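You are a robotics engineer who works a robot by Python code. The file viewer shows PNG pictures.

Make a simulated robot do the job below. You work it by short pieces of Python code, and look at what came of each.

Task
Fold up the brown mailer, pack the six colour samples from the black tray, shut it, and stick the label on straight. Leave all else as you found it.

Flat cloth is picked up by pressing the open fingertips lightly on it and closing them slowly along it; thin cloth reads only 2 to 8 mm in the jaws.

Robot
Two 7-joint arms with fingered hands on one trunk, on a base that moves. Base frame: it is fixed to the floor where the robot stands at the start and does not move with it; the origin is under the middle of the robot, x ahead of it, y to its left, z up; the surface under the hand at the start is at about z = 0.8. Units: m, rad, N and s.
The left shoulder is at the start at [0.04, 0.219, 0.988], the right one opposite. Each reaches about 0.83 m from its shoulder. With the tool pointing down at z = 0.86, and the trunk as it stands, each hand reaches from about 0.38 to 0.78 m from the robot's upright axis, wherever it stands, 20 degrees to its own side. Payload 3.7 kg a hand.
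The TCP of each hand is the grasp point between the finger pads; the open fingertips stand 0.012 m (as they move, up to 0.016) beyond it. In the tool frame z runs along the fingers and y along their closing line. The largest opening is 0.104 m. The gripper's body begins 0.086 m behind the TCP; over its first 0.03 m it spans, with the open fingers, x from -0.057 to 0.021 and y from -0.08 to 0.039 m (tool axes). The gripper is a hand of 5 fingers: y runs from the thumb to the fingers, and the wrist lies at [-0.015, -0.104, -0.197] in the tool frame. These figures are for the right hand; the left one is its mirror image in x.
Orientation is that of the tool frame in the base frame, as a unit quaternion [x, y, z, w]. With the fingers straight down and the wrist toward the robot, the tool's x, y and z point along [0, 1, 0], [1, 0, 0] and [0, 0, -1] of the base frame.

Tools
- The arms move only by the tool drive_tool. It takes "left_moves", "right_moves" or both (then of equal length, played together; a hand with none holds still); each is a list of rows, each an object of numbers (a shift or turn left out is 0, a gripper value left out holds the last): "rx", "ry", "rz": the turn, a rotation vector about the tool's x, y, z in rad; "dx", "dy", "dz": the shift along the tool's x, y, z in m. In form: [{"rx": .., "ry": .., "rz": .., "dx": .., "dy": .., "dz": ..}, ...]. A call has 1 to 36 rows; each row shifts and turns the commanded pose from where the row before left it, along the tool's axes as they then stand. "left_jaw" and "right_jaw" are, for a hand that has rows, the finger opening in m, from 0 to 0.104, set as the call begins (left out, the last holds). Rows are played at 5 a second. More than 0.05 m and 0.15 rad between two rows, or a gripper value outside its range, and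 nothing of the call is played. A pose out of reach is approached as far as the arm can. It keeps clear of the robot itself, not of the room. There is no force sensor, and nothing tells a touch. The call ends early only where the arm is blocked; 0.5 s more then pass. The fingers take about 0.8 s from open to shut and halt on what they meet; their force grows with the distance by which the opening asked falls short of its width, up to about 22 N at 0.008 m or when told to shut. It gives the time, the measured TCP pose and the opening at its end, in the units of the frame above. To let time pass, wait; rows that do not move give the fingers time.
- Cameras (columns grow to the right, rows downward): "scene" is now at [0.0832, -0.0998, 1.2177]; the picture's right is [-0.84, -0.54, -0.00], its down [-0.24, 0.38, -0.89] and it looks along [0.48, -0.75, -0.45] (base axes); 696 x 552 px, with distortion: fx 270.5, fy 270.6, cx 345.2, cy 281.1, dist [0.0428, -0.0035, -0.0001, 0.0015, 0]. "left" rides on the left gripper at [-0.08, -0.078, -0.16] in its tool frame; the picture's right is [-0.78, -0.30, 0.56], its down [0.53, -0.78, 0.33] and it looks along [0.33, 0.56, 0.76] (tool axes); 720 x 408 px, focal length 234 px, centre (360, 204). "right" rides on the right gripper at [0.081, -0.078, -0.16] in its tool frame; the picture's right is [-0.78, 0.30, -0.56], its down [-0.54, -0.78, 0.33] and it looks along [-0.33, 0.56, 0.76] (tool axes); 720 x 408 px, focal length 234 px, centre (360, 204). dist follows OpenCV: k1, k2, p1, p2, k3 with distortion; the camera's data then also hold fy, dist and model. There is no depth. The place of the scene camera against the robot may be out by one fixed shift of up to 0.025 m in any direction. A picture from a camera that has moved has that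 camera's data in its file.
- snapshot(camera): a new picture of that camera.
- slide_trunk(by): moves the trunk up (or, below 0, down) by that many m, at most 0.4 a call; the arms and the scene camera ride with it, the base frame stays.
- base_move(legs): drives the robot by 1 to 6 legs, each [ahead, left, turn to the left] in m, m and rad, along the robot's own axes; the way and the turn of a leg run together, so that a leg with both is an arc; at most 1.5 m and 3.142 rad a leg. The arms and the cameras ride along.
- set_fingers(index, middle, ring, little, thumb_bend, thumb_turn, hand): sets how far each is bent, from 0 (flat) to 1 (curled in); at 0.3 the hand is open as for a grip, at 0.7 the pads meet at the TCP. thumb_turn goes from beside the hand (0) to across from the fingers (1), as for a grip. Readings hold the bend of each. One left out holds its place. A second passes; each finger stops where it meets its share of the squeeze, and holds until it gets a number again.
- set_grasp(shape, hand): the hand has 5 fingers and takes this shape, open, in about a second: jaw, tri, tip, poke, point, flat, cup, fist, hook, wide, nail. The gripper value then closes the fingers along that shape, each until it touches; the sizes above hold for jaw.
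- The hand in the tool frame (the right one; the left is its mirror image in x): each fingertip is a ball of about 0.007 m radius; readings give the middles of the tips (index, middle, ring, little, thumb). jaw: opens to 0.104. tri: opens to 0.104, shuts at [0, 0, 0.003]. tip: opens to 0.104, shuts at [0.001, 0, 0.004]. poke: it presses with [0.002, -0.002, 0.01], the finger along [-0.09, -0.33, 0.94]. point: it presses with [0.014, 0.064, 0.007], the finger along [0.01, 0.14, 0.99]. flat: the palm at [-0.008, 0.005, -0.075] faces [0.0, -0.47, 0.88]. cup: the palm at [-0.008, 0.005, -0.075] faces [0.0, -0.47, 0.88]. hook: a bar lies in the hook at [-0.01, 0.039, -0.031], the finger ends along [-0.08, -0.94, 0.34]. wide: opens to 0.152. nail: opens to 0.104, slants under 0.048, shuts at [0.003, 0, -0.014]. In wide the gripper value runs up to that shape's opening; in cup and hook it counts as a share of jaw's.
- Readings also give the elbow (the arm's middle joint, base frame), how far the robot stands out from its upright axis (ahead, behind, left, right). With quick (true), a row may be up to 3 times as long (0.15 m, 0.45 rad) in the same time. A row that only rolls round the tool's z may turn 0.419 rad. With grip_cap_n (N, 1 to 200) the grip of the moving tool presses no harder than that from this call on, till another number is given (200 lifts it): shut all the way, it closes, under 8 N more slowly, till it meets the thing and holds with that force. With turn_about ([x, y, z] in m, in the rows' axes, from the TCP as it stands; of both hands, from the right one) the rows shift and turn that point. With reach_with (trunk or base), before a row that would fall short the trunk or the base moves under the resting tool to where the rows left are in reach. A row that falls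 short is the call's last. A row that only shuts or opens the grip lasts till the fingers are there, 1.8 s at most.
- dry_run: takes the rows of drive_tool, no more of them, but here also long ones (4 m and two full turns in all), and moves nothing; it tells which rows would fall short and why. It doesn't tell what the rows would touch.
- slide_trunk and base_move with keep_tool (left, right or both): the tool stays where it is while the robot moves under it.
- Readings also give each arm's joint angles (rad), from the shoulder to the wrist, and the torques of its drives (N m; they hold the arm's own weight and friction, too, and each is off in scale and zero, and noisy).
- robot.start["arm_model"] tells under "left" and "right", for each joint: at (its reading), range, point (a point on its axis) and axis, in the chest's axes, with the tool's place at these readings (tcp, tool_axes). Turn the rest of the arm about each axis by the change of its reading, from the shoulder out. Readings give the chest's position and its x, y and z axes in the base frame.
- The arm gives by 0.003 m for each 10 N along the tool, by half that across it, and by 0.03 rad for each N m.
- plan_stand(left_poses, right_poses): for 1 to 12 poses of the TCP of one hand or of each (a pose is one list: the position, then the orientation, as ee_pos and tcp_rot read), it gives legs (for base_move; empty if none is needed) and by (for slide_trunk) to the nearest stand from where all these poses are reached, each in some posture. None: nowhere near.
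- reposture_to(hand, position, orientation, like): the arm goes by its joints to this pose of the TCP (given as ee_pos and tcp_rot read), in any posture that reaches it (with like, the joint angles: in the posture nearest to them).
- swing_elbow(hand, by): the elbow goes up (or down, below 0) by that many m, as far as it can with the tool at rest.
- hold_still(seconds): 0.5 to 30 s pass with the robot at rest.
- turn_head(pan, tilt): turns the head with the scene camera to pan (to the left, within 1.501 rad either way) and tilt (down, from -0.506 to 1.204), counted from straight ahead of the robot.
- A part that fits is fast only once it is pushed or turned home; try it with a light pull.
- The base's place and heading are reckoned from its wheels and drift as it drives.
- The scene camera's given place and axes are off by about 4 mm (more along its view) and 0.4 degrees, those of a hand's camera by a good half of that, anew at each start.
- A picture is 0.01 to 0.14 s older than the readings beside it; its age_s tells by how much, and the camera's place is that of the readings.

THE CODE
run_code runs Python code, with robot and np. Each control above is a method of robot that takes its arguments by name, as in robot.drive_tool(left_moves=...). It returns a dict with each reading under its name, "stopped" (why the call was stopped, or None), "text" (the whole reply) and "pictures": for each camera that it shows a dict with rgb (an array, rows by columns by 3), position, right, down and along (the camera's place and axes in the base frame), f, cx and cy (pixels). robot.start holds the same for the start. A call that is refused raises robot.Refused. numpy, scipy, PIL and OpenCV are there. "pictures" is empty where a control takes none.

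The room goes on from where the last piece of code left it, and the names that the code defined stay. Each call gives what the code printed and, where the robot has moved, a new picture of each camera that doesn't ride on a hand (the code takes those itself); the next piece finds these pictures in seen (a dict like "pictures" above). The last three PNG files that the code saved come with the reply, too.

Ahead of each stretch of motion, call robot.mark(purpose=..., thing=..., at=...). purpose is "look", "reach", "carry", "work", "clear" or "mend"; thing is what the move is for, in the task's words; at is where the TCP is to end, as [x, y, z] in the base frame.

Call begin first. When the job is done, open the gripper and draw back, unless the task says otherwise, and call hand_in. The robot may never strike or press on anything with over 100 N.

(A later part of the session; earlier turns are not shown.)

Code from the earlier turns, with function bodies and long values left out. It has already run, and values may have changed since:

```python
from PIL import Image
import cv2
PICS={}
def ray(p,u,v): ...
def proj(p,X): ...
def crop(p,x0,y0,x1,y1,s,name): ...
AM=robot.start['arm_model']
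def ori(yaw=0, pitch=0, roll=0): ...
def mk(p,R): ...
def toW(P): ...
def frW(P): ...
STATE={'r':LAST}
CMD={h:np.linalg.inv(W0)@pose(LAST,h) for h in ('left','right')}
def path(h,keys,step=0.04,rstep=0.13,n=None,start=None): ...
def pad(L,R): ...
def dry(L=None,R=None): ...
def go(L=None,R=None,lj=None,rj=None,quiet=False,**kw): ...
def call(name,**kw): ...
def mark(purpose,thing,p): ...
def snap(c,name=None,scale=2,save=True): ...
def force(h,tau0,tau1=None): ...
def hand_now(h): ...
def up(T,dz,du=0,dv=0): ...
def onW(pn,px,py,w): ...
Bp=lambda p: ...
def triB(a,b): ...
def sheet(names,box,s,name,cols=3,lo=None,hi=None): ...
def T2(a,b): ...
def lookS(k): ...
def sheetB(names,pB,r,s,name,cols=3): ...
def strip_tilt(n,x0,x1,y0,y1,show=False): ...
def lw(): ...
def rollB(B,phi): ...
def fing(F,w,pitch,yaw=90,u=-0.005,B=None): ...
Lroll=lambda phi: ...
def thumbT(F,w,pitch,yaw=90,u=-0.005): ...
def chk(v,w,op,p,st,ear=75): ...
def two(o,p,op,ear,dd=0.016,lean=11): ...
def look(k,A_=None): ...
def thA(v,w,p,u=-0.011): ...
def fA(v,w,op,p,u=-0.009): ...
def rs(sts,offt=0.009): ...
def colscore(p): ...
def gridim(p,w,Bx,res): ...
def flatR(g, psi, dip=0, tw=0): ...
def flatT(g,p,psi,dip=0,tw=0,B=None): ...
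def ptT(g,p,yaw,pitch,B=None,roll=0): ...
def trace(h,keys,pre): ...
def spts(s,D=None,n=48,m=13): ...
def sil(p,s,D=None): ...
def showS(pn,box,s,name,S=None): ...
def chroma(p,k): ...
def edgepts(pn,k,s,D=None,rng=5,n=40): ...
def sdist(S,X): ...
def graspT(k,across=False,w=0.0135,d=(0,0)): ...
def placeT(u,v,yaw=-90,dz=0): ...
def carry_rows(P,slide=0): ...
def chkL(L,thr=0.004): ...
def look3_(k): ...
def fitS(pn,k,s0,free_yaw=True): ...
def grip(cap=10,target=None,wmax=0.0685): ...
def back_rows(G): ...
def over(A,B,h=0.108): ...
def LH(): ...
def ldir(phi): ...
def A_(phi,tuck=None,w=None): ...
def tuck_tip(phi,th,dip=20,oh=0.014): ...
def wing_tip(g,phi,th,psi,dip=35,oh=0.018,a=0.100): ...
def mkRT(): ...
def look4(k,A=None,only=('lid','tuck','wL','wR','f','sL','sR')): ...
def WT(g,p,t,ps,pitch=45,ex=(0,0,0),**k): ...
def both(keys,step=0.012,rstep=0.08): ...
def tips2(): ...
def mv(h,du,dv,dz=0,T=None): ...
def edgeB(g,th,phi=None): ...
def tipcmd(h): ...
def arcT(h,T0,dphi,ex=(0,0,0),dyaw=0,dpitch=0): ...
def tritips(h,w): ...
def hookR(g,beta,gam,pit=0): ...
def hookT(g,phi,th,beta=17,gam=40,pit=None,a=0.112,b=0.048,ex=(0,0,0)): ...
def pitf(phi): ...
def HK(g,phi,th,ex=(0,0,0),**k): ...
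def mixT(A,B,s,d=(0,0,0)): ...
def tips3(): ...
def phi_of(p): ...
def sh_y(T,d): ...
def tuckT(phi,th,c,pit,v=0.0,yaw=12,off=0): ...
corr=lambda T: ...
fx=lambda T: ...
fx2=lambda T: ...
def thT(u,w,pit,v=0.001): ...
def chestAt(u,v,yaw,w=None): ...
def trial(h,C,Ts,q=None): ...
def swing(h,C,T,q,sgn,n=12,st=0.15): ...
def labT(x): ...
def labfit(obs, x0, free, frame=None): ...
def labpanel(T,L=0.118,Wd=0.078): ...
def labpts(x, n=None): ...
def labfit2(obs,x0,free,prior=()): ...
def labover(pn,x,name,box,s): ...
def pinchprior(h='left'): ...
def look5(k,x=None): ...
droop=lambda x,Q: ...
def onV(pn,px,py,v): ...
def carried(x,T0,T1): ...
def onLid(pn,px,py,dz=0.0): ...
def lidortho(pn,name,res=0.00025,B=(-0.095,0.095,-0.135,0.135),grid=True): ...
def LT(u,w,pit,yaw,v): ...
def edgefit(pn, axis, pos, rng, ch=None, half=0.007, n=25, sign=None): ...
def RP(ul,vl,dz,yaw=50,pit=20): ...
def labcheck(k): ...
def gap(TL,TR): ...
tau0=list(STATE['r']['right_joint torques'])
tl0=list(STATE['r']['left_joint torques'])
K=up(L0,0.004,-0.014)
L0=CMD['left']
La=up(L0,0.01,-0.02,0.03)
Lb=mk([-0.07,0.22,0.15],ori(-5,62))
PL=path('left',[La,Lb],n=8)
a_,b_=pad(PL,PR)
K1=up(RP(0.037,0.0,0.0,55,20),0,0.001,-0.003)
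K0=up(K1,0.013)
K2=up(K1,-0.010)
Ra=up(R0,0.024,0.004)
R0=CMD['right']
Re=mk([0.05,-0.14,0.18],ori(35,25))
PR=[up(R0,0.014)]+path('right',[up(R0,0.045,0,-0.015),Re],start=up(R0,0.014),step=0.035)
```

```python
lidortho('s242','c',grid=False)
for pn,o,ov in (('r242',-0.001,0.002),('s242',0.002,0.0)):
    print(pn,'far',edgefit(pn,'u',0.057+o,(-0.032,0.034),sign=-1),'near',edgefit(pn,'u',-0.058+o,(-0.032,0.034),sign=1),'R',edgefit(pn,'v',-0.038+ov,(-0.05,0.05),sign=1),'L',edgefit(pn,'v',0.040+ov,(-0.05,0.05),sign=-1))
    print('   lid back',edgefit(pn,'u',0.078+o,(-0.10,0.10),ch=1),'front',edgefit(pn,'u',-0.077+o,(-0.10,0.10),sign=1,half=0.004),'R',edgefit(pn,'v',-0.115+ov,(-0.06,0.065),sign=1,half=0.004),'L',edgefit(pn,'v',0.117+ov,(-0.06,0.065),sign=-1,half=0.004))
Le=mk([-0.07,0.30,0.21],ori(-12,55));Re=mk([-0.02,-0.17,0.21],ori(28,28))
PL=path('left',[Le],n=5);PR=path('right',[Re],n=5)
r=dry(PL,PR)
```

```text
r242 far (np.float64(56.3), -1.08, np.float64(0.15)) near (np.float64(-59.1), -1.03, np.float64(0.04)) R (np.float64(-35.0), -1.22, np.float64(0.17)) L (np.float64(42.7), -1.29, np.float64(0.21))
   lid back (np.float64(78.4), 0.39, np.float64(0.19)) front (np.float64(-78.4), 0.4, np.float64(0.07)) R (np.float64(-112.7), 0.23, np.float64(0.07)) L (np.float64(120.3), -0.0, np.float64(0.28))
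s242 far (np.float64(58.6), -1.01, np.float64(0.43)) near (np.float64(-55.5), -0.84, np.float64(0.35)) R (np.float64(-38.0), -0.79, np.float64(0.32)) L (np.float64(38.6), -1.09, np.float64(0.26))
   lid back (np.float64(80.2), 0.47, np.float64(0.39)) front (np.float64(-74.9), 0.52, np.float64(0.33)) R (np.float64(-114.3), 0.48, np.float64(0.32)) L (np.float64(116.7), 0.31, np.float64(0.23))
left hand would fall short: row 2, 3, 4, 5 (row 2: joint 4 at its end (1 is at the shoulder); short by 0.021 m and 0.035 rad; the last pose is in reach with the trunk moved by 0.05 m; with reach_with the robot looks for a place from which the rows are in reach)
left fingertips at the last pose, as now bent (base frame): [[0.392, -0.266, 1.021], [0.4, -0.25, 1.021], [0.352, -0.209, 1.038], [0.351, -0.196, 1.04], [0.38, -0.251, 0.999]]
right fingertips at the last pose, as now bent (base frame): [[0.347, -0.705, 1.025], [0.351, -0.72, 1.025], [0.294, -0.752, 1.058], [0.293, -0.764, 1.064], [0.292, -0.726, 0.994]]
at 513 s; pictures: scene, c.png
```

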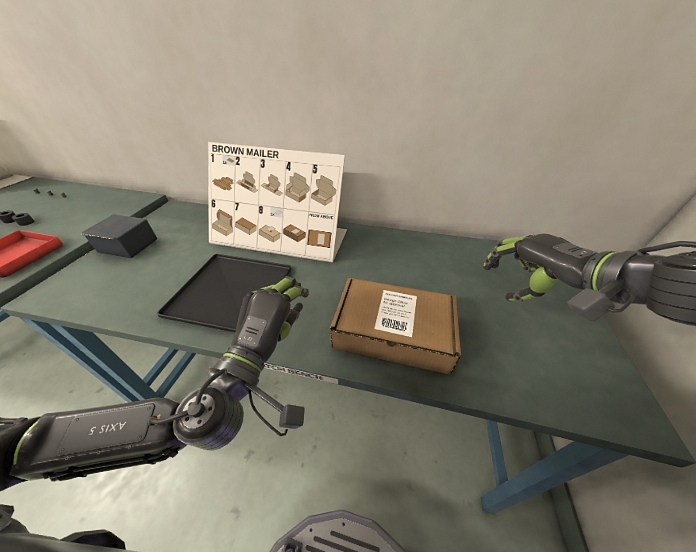

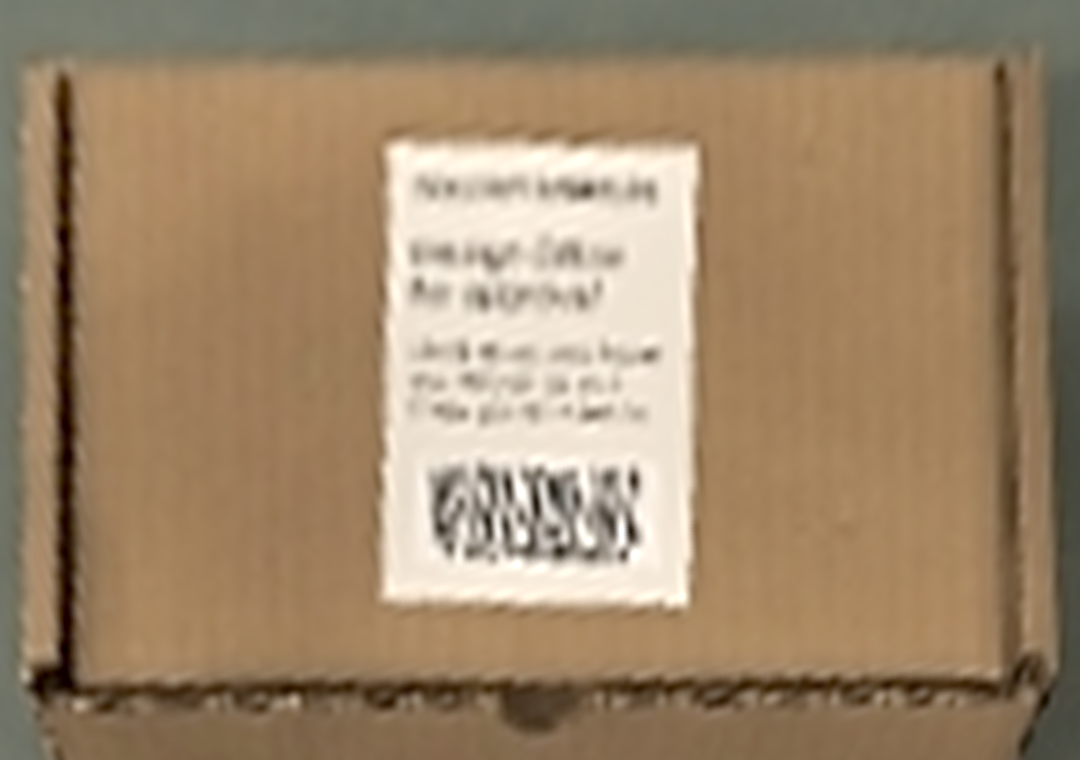

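```python
Le=mk([-0.035,0.33,0.19],ori(-22,52))
PL=path('left',[Le],n=6);PR=path('right',[Re],n=6)
r=dry(PL,PR)
if 'every row' in r['text']:
    mark('clear','mailer',Le[:3,3])
    go(PL,PR,lj=0.085,rj=0.085)
    call('hold_still',seconds=2)
    snap('left','l243',save=False);snap('right','r243',save=False);snap('scene','s243',save=False)
    crop(PICS['s243'],60,120,500,400,3,'a');crop(PICS['r243'],0,0,720,408,2,'b');crop(PICS['l243'],360,100,720,408,4,'c')
    for pn,o,ov in (('s243',0.002,0.0),):
        print(pn,'far',edgefit(pn,'u',0.057+o,(-0.032,0.034),sign=-1),'near',edgefit(pn,'u',-0.058+o,(-0.032,0.034),sign=1),'lid back',edgefit(pn,'u',0.078+o,(-0.10,0.10),ch=1),'front',edgefit(pn,'u',-0.077+o,(-0.10,0.10),sign=1,half=0.004))
```

```text
every row is in reach
left fingertips at the last pose, as now bent (base frame): [[0.431, -0.247, 1.0], [0.442, -0.232, 1.0], [0.402, -0.184, 1.021], [0.404, -0.172, 1.023], [0.422, -0.229, 0.979]]
right fingertips at the last pose, as now bent (base frame): [[0.347, -0.705, 1.025], [0.351, -0.72, 1.025], [0.294, -0.752, 1.058], [0.293, -0.764, 1.064], [0.292, -0.726, 0.994]]
STOPPED stopped in row 6 (right hand): the arm was blocked; the commanded pose is now the measured one
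clock: 515.1
left_ee_pos: [0.4165, -0.2581, 0.9805]
left_tcp_rot: [0.777, 0.433, 0.224, 0.398]
left_gripper_width: 0.0861
left_shape: tri
left_bend: [0.37, 0.37, 0.95, 0.96, 0.37, 0.98]
left_fingertips: [[-0.0088, 0.0499, 0.0049], [0.008, 0.0495, 0.0043], [0.0249, -0.0071, -0.0565], [0.0356, -0.0089, -0.0624], [0.0001, -0.0513, 0.0037]]
left_joint angles: [0.243, 1.588, -0.728, 2.381, -0.881, -0.658, 2.187]
left_joint torques: [7.02, 8.13, 4.31, 3.93, -0.52, -0.77, 0.0]
left_elbow: [0.0908, 0.1054, 1.1151]
right_ee_pos: [0.3402, -0.7142, 1.0049]
right_tcp_rot: [0.588, 0.774, 0.187, 0.142]
right_gripper_width: 0.0866
right_shape: tri
right_bend: [0.37, 0.37, 0.95, 0.96, 0.37, 0.99]
right_fingertips: [[0.0092, 0.0491, 0.004], [-0.0082, 0.0505, 0.0042], [-0.025, -0.0082, -0.0545], [-0.0371, -0.0079, -0.0622], [0.0001, -0.0508, 0.003]]
right_joint angles: [2.478, 1.136, -2.581, 2.203, 0.653, -0.34, 1.236]
right_joint torques: [10.13, -6.62, 7.48, -0.29, -0.35, 0.46, -0.19]
right_elbow: [-0.0777, -0.9213, 1.2228]
left joints allow a turn about the tool's z of: [0.524, -0.524]
right joints allow a turn about the tool's z of: [2.269, 0.0]
trunk travel left (down, up): [-0.358, 0.114]
robot x, y, heading: [-0.0936, -0.397, -0.244]
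stands out: [0.555, 0.368, 0.605, 0.579]
chest position: [-0.0881, -0.3973, 1.1204]
chest axes: [[0.9697, -0.2441, -0.0038], [0.2441, 0.9697, -0.001], [0.0039, 0.0, 1.0]]
head pan, tilt: [0.251, 0.749]
stopped in row 6 (right hand): the arm was blocked; the commanded pose is now the measured one
left pos [-0.0384  0.3036  0.1785] err mm [ -3.4 -26.4 -11.5] rot 0.088 w 0.0861 q [ 0.24  1.59 -0.73  2.38 -0.88 -0.66  2.19] elb [-0.44  0.58  0.31]
   tips [[-9.6, 285.2, 216.2], [-5.2, 301.4, 216.2], [-78.7, 342.4, 205.7], [-81.1, 354.3, 207.8], [-64.0, 312.0, 134.7]]
right pos [-0.0012 -0.1573  0.2029] err mm [18.8 12.7 -7.1] rot 0.033 w 0.0866 q [ 2.48  1.14 -2.58  2.2   0.65 -0.34  1.24] elb [-0.36 -0.46  0.42]
   tips [[33.8, -126.8, 221.8], [43.6, -141.2, 222.2], [-16.7, -194.9, 247.6], [-13.6, -207.1, 254.6], [-39.3, -178.9, 177.0]]
s243 far (np.float64(58.6), -1.15, np.float64(0.5)) near (np.float64(-55.5), -1.23, np.float64(0.3)) lid back (np.float64(80.3), 0.3, np.float64(0.41)) front (np.float64(-75.0), 0.5, np.float64(0.33))
at 517 s; pictures: scene, a.png, b.png, c.png
```

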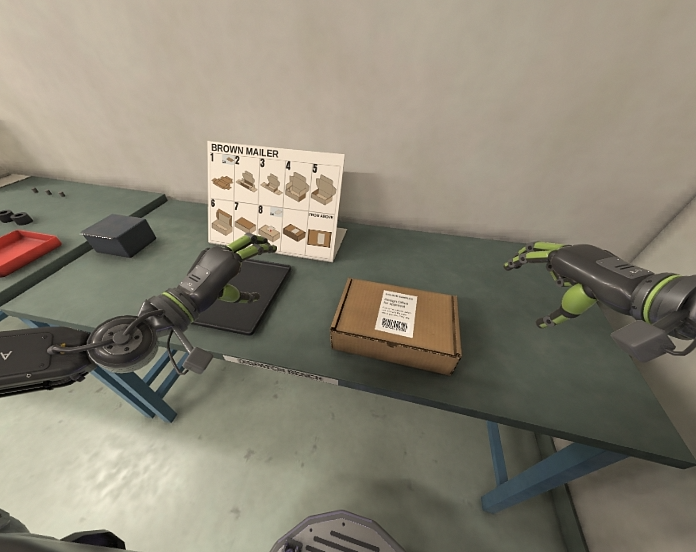

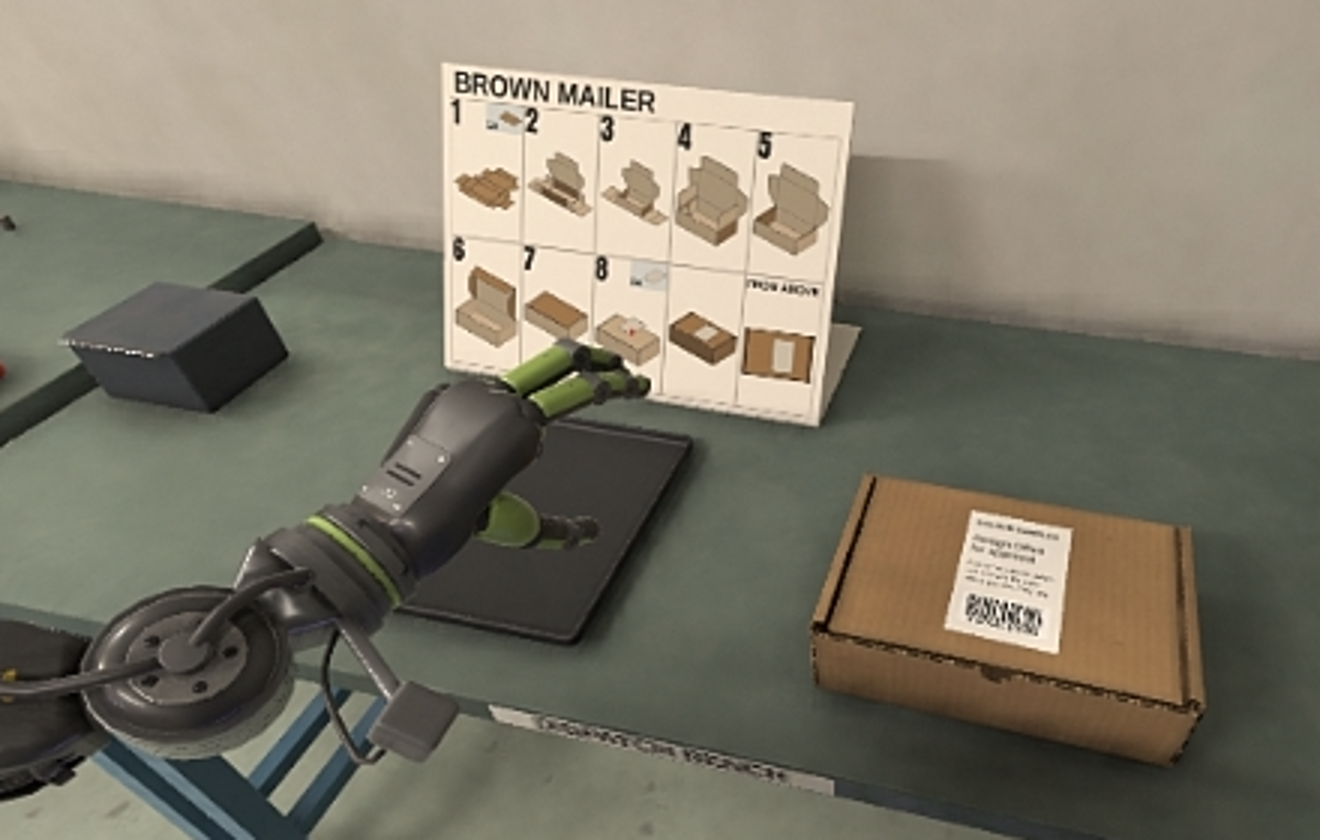

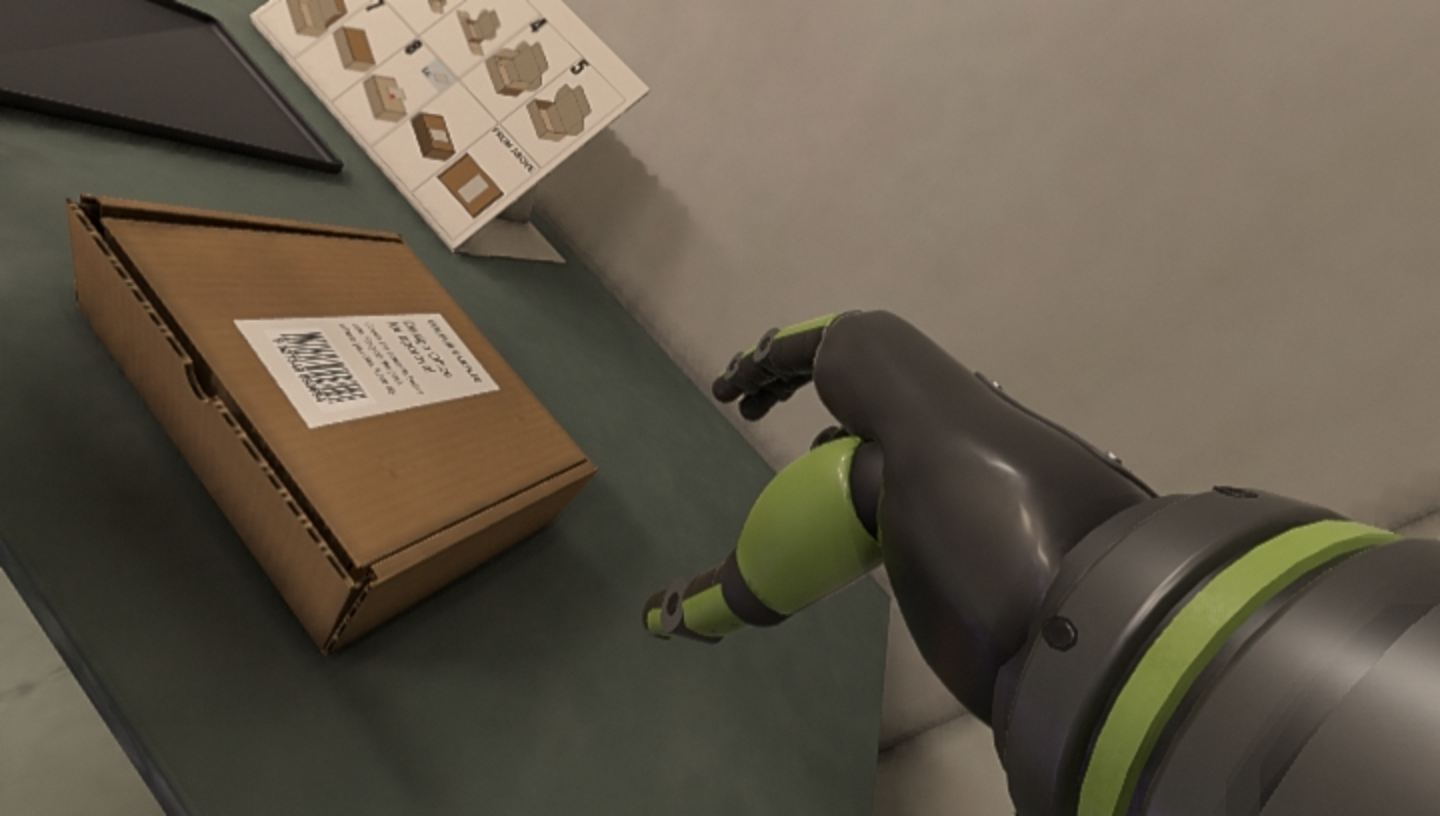

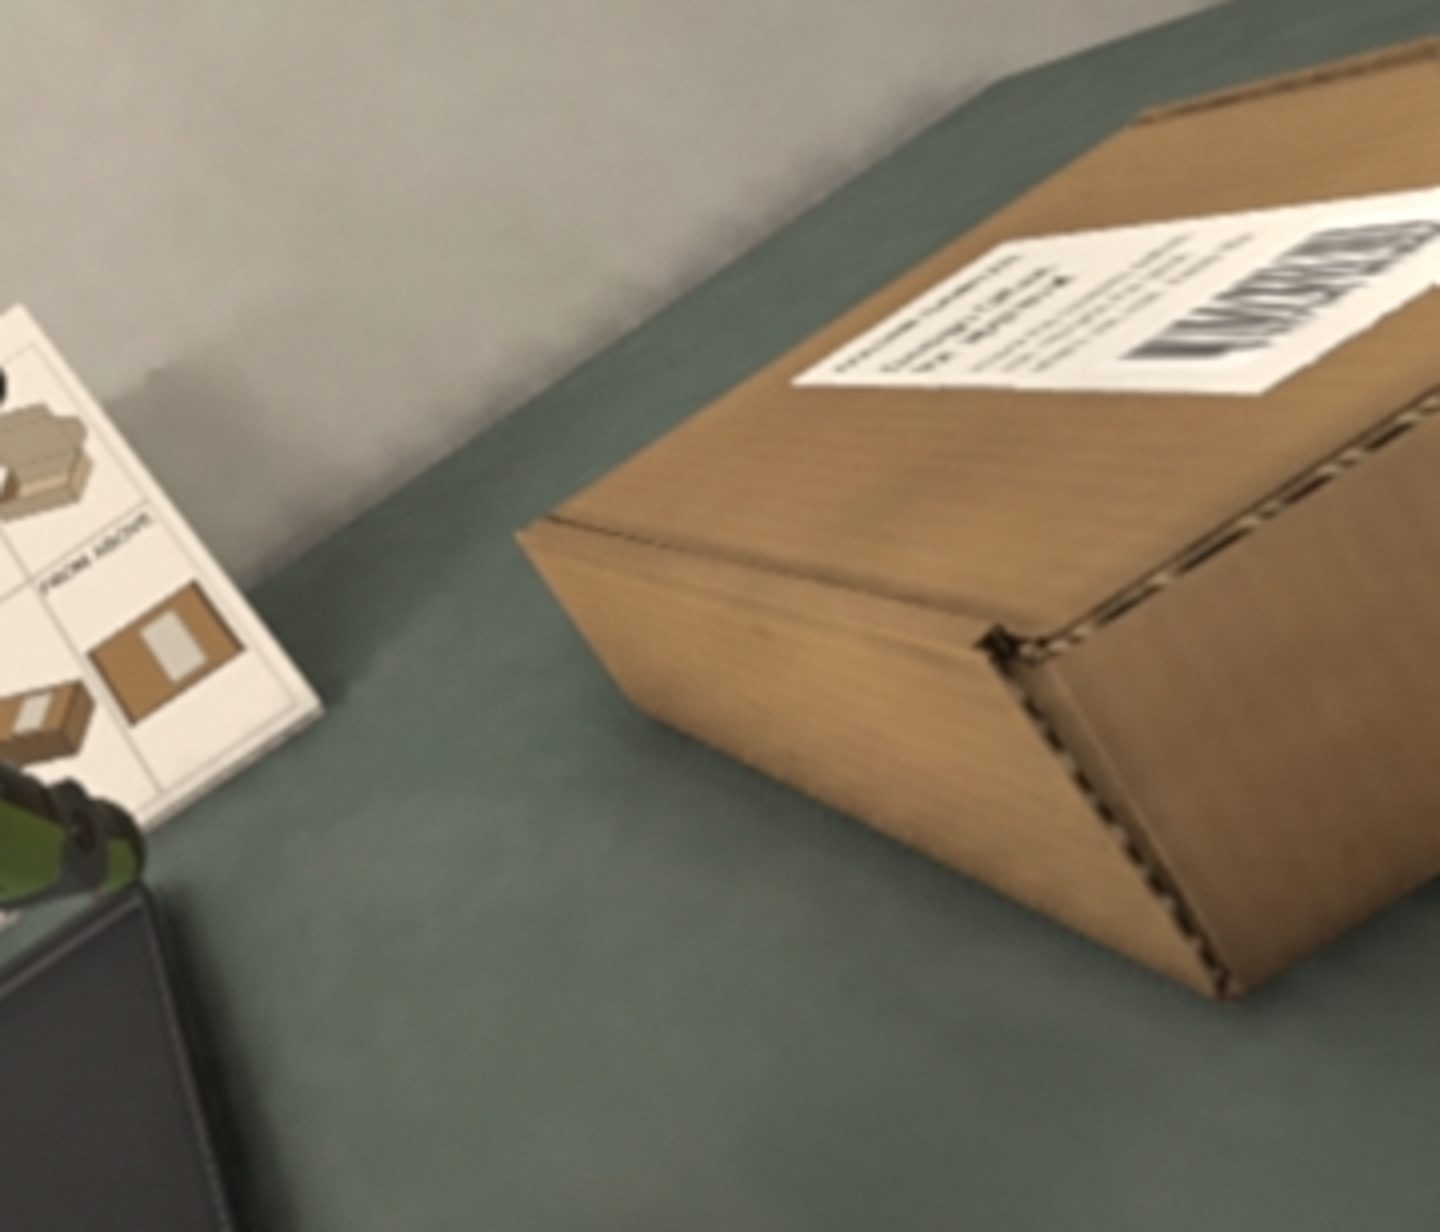

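```python
el=np.array(STATE['r']['right_elbow']);print(toW(el),np.array(AM['right']['range']).round(2).tolist(),STATE['r']['right_joint angles'],STATE['r']['right_joint torques'])
c=[]
for n,p in PICS.items():
    for X_ in (frW(np.array([-0.36,-0.55,0.40])),frW(np.array([-0.55,-0.35,-0.6]))):
        d=X_-p['position'];z=d@p['along']
        if z<0.1 or np.linalg.norm(d)/z>2.0:continue
        u,v=proj(p,X_)[0];h,w=p['rgb'].shape[:2]
        if 5<u<w-5 and 5<v<h-5:c.append((n,round(float(X_[2]),2),int(u),int(v)))
print(c[:30])
p=robot.start['pictures']['scene'];im=np.array(Image.fromarray(p['rgb']).resize((1392,1104),Image.BICUBIC))
for w in (-0.8,-0.5,-0.2,0.1,0.42):
    uv=proj(PICS['s0'] if 's0' in PICS else p,frW(np.array([-0.36,-0.54,w])))[0]*2;cv2.circle(im,(int(uv[0]),int(uv[1])),6,(255,0,0),-1)
for uu in (-0.8,-0.5,-0.2):
    uv=proj(PICS['s0'] if 's0' in PICS else p,frW(np.array([uu,-0.235,-0.8])))[0]*2;cv2.circle(im,(int(uv[0]),int(uv[1])),6,(0,0,255),-1)
Image.fromarray(im).save('a.png')
```

```text
[-0.3559 -0.4601  0.4208] [[-1.15, 2.97], [-0.4, 2.57], [-2.57, 2.57], [0.03, 2.51], [-2.86, 2.86], [-2.01, 2.01], [-3.0, 3.0]] [2.48, 1.136, -2.583, 2.204, 0.654, -0.34, 1.236] [9.87, -6.25, 7.93, -1.01, -0.42, 0.46, -0.18]
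[('s0', 1.2, 637, 149), ('s0', 0.2, 559, 537), ('l16', 0.2, 538, 107), ('l17', 0.2, 575, 63), ('l18', 0.2, 555, 58), ('l19', 0.2, 564, 64), ('l20', 0.2, 565, 76), ('l21', 0.2, 528, 33), ('l21b', 0.2, 528, 33), ('l22', 0.2, 545, 64), ('l23', 0.2, 588, 105), ('l30', 0.2, 588, 105), ('l31', 0.2, 588, 105), ('l32', 0.2, 606, 135), ('l33', 0.2, 606, 135), ('l34', 0.2, 622, 153), ('l35', 0.2, 471, 72), ('l36', 0.2, 469, 64), ('l37', 0.2, 499, 99), ('l38', 0.2, 486, 122), ('l39', 0.2, 580, 93), ('r40', 0.2, 13, 322), ('l52', 1.2, 399, 15), ('l52', 0.2, 616, 211), ('l53', 1.2, 433, 69), ('l54', 1.2, 433, 69), ('l55', 0.2, 676, 248), ('l56', 0.2, 573, 148), ('l57', 1.2, 407, 15), ('l57', 0.2, 692, 259)]
at 517 s; pictures: a.png
```

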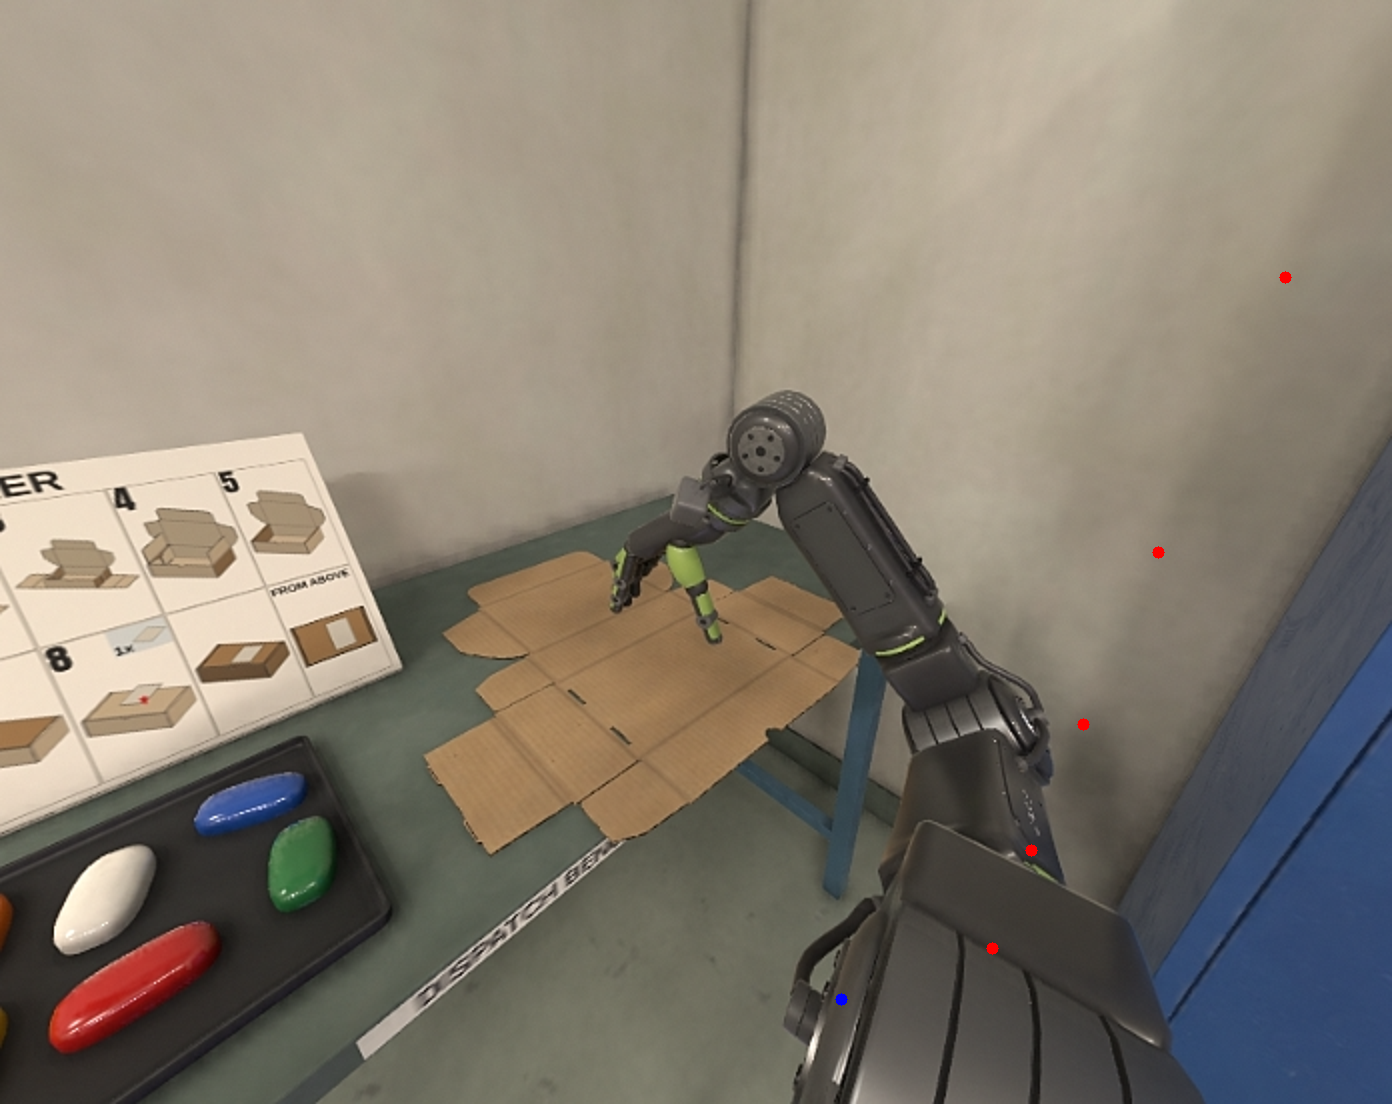

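```python
im=crop(PICS['s243'],440,150,696,552,3,'a');crop(PICS['s219'],420,100,696,552,2.6,'b')
# room corner: intersect the vertical planes through the corner line in two pictures
def plane_line(pn,pts):
    o=toW(PICS[pn]['position']);ds=[toW(ray(PICS[pn],*q)[0]+ray(PICS[pn],*q)[1])-o for q in pts];d=np.mean([x[:2]/np.linalg.norm(x[:2]) for x in ds],0);return o[:2],d
A=[plane_line('s0',[(374,10),(368,150)]),plane_line('s219',[(582,5),(505,160)])]
t=np.linalg.solve(np.c_[A[0][1],-A[1][1]],A[1][0]-A[0][0]);print('corner',A[0][0]+t[0]*A[0][1])
for pn,pts in (('s0',[(385,374),(443,413)]),('s219',[(480,400),(520,480),(545,535)]),('s243',[(538,445),(562,540)])):
    print(pn,[onW(pn,q[0]*2,q[1]*2,-0.802).round(3).tolist() for q in pts])
```

```text
corner [ 0.5094 -0.6499]
s0 [[0.291, -0.63, -0.802], [-0.073, -0.642, -0.802]]
s219 [[0.001, -0.654, -0.802], [-0.293, -0.662, -0.802], [-0.442, -0.657, -0.802]]
s243 [[0.21, -0.653, -0.802], [-0.086, -0.651, -0.802]]
at 517 s; pictures: a.png, b.png
```

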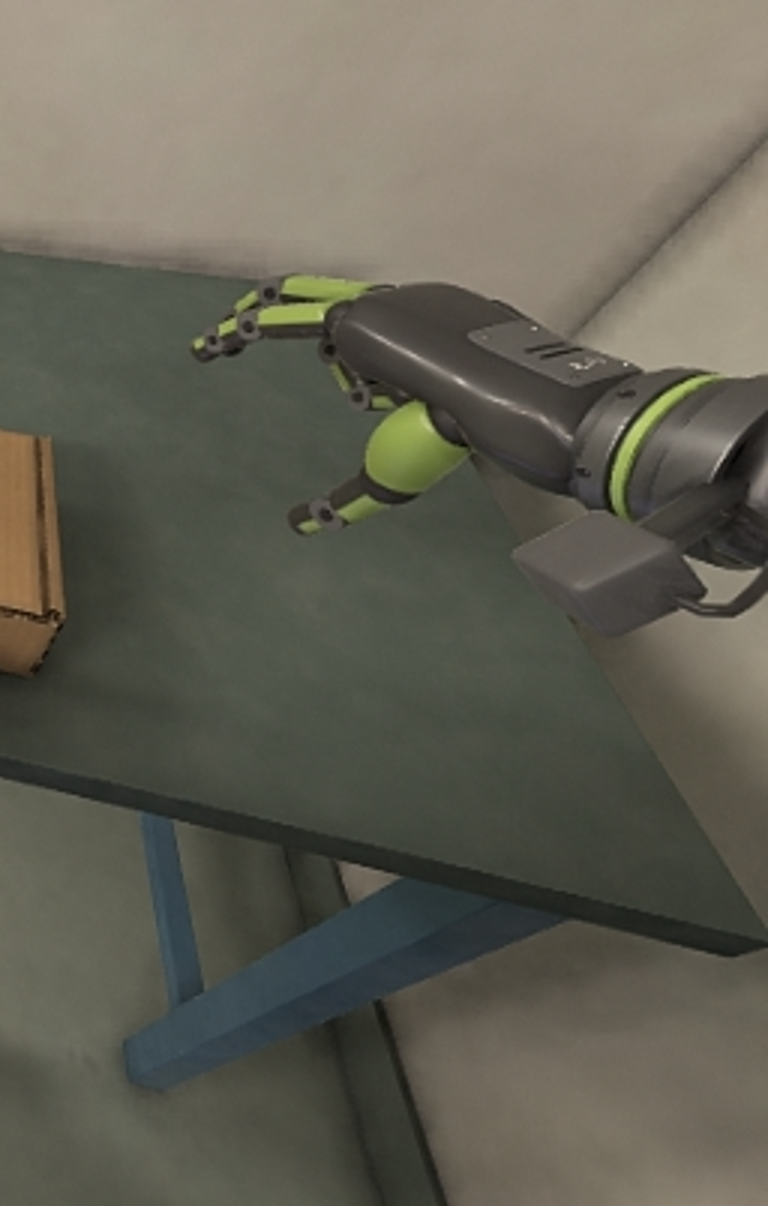

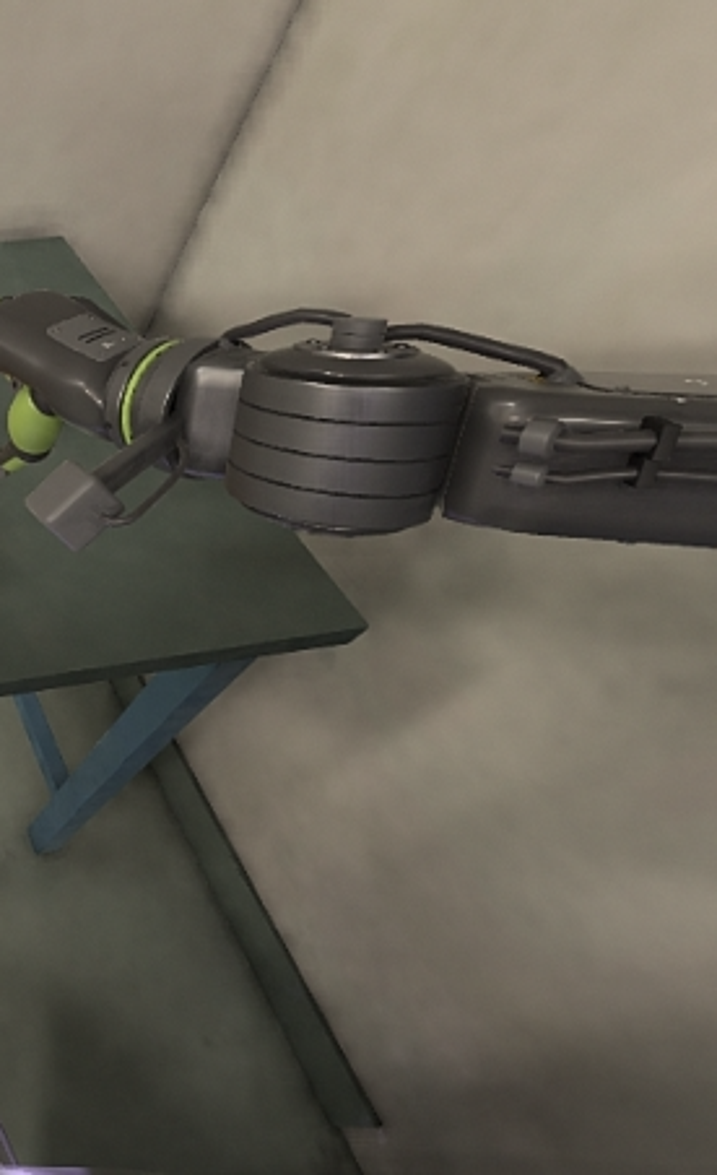

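Request:
hand_in()

```text
Handed in.
```

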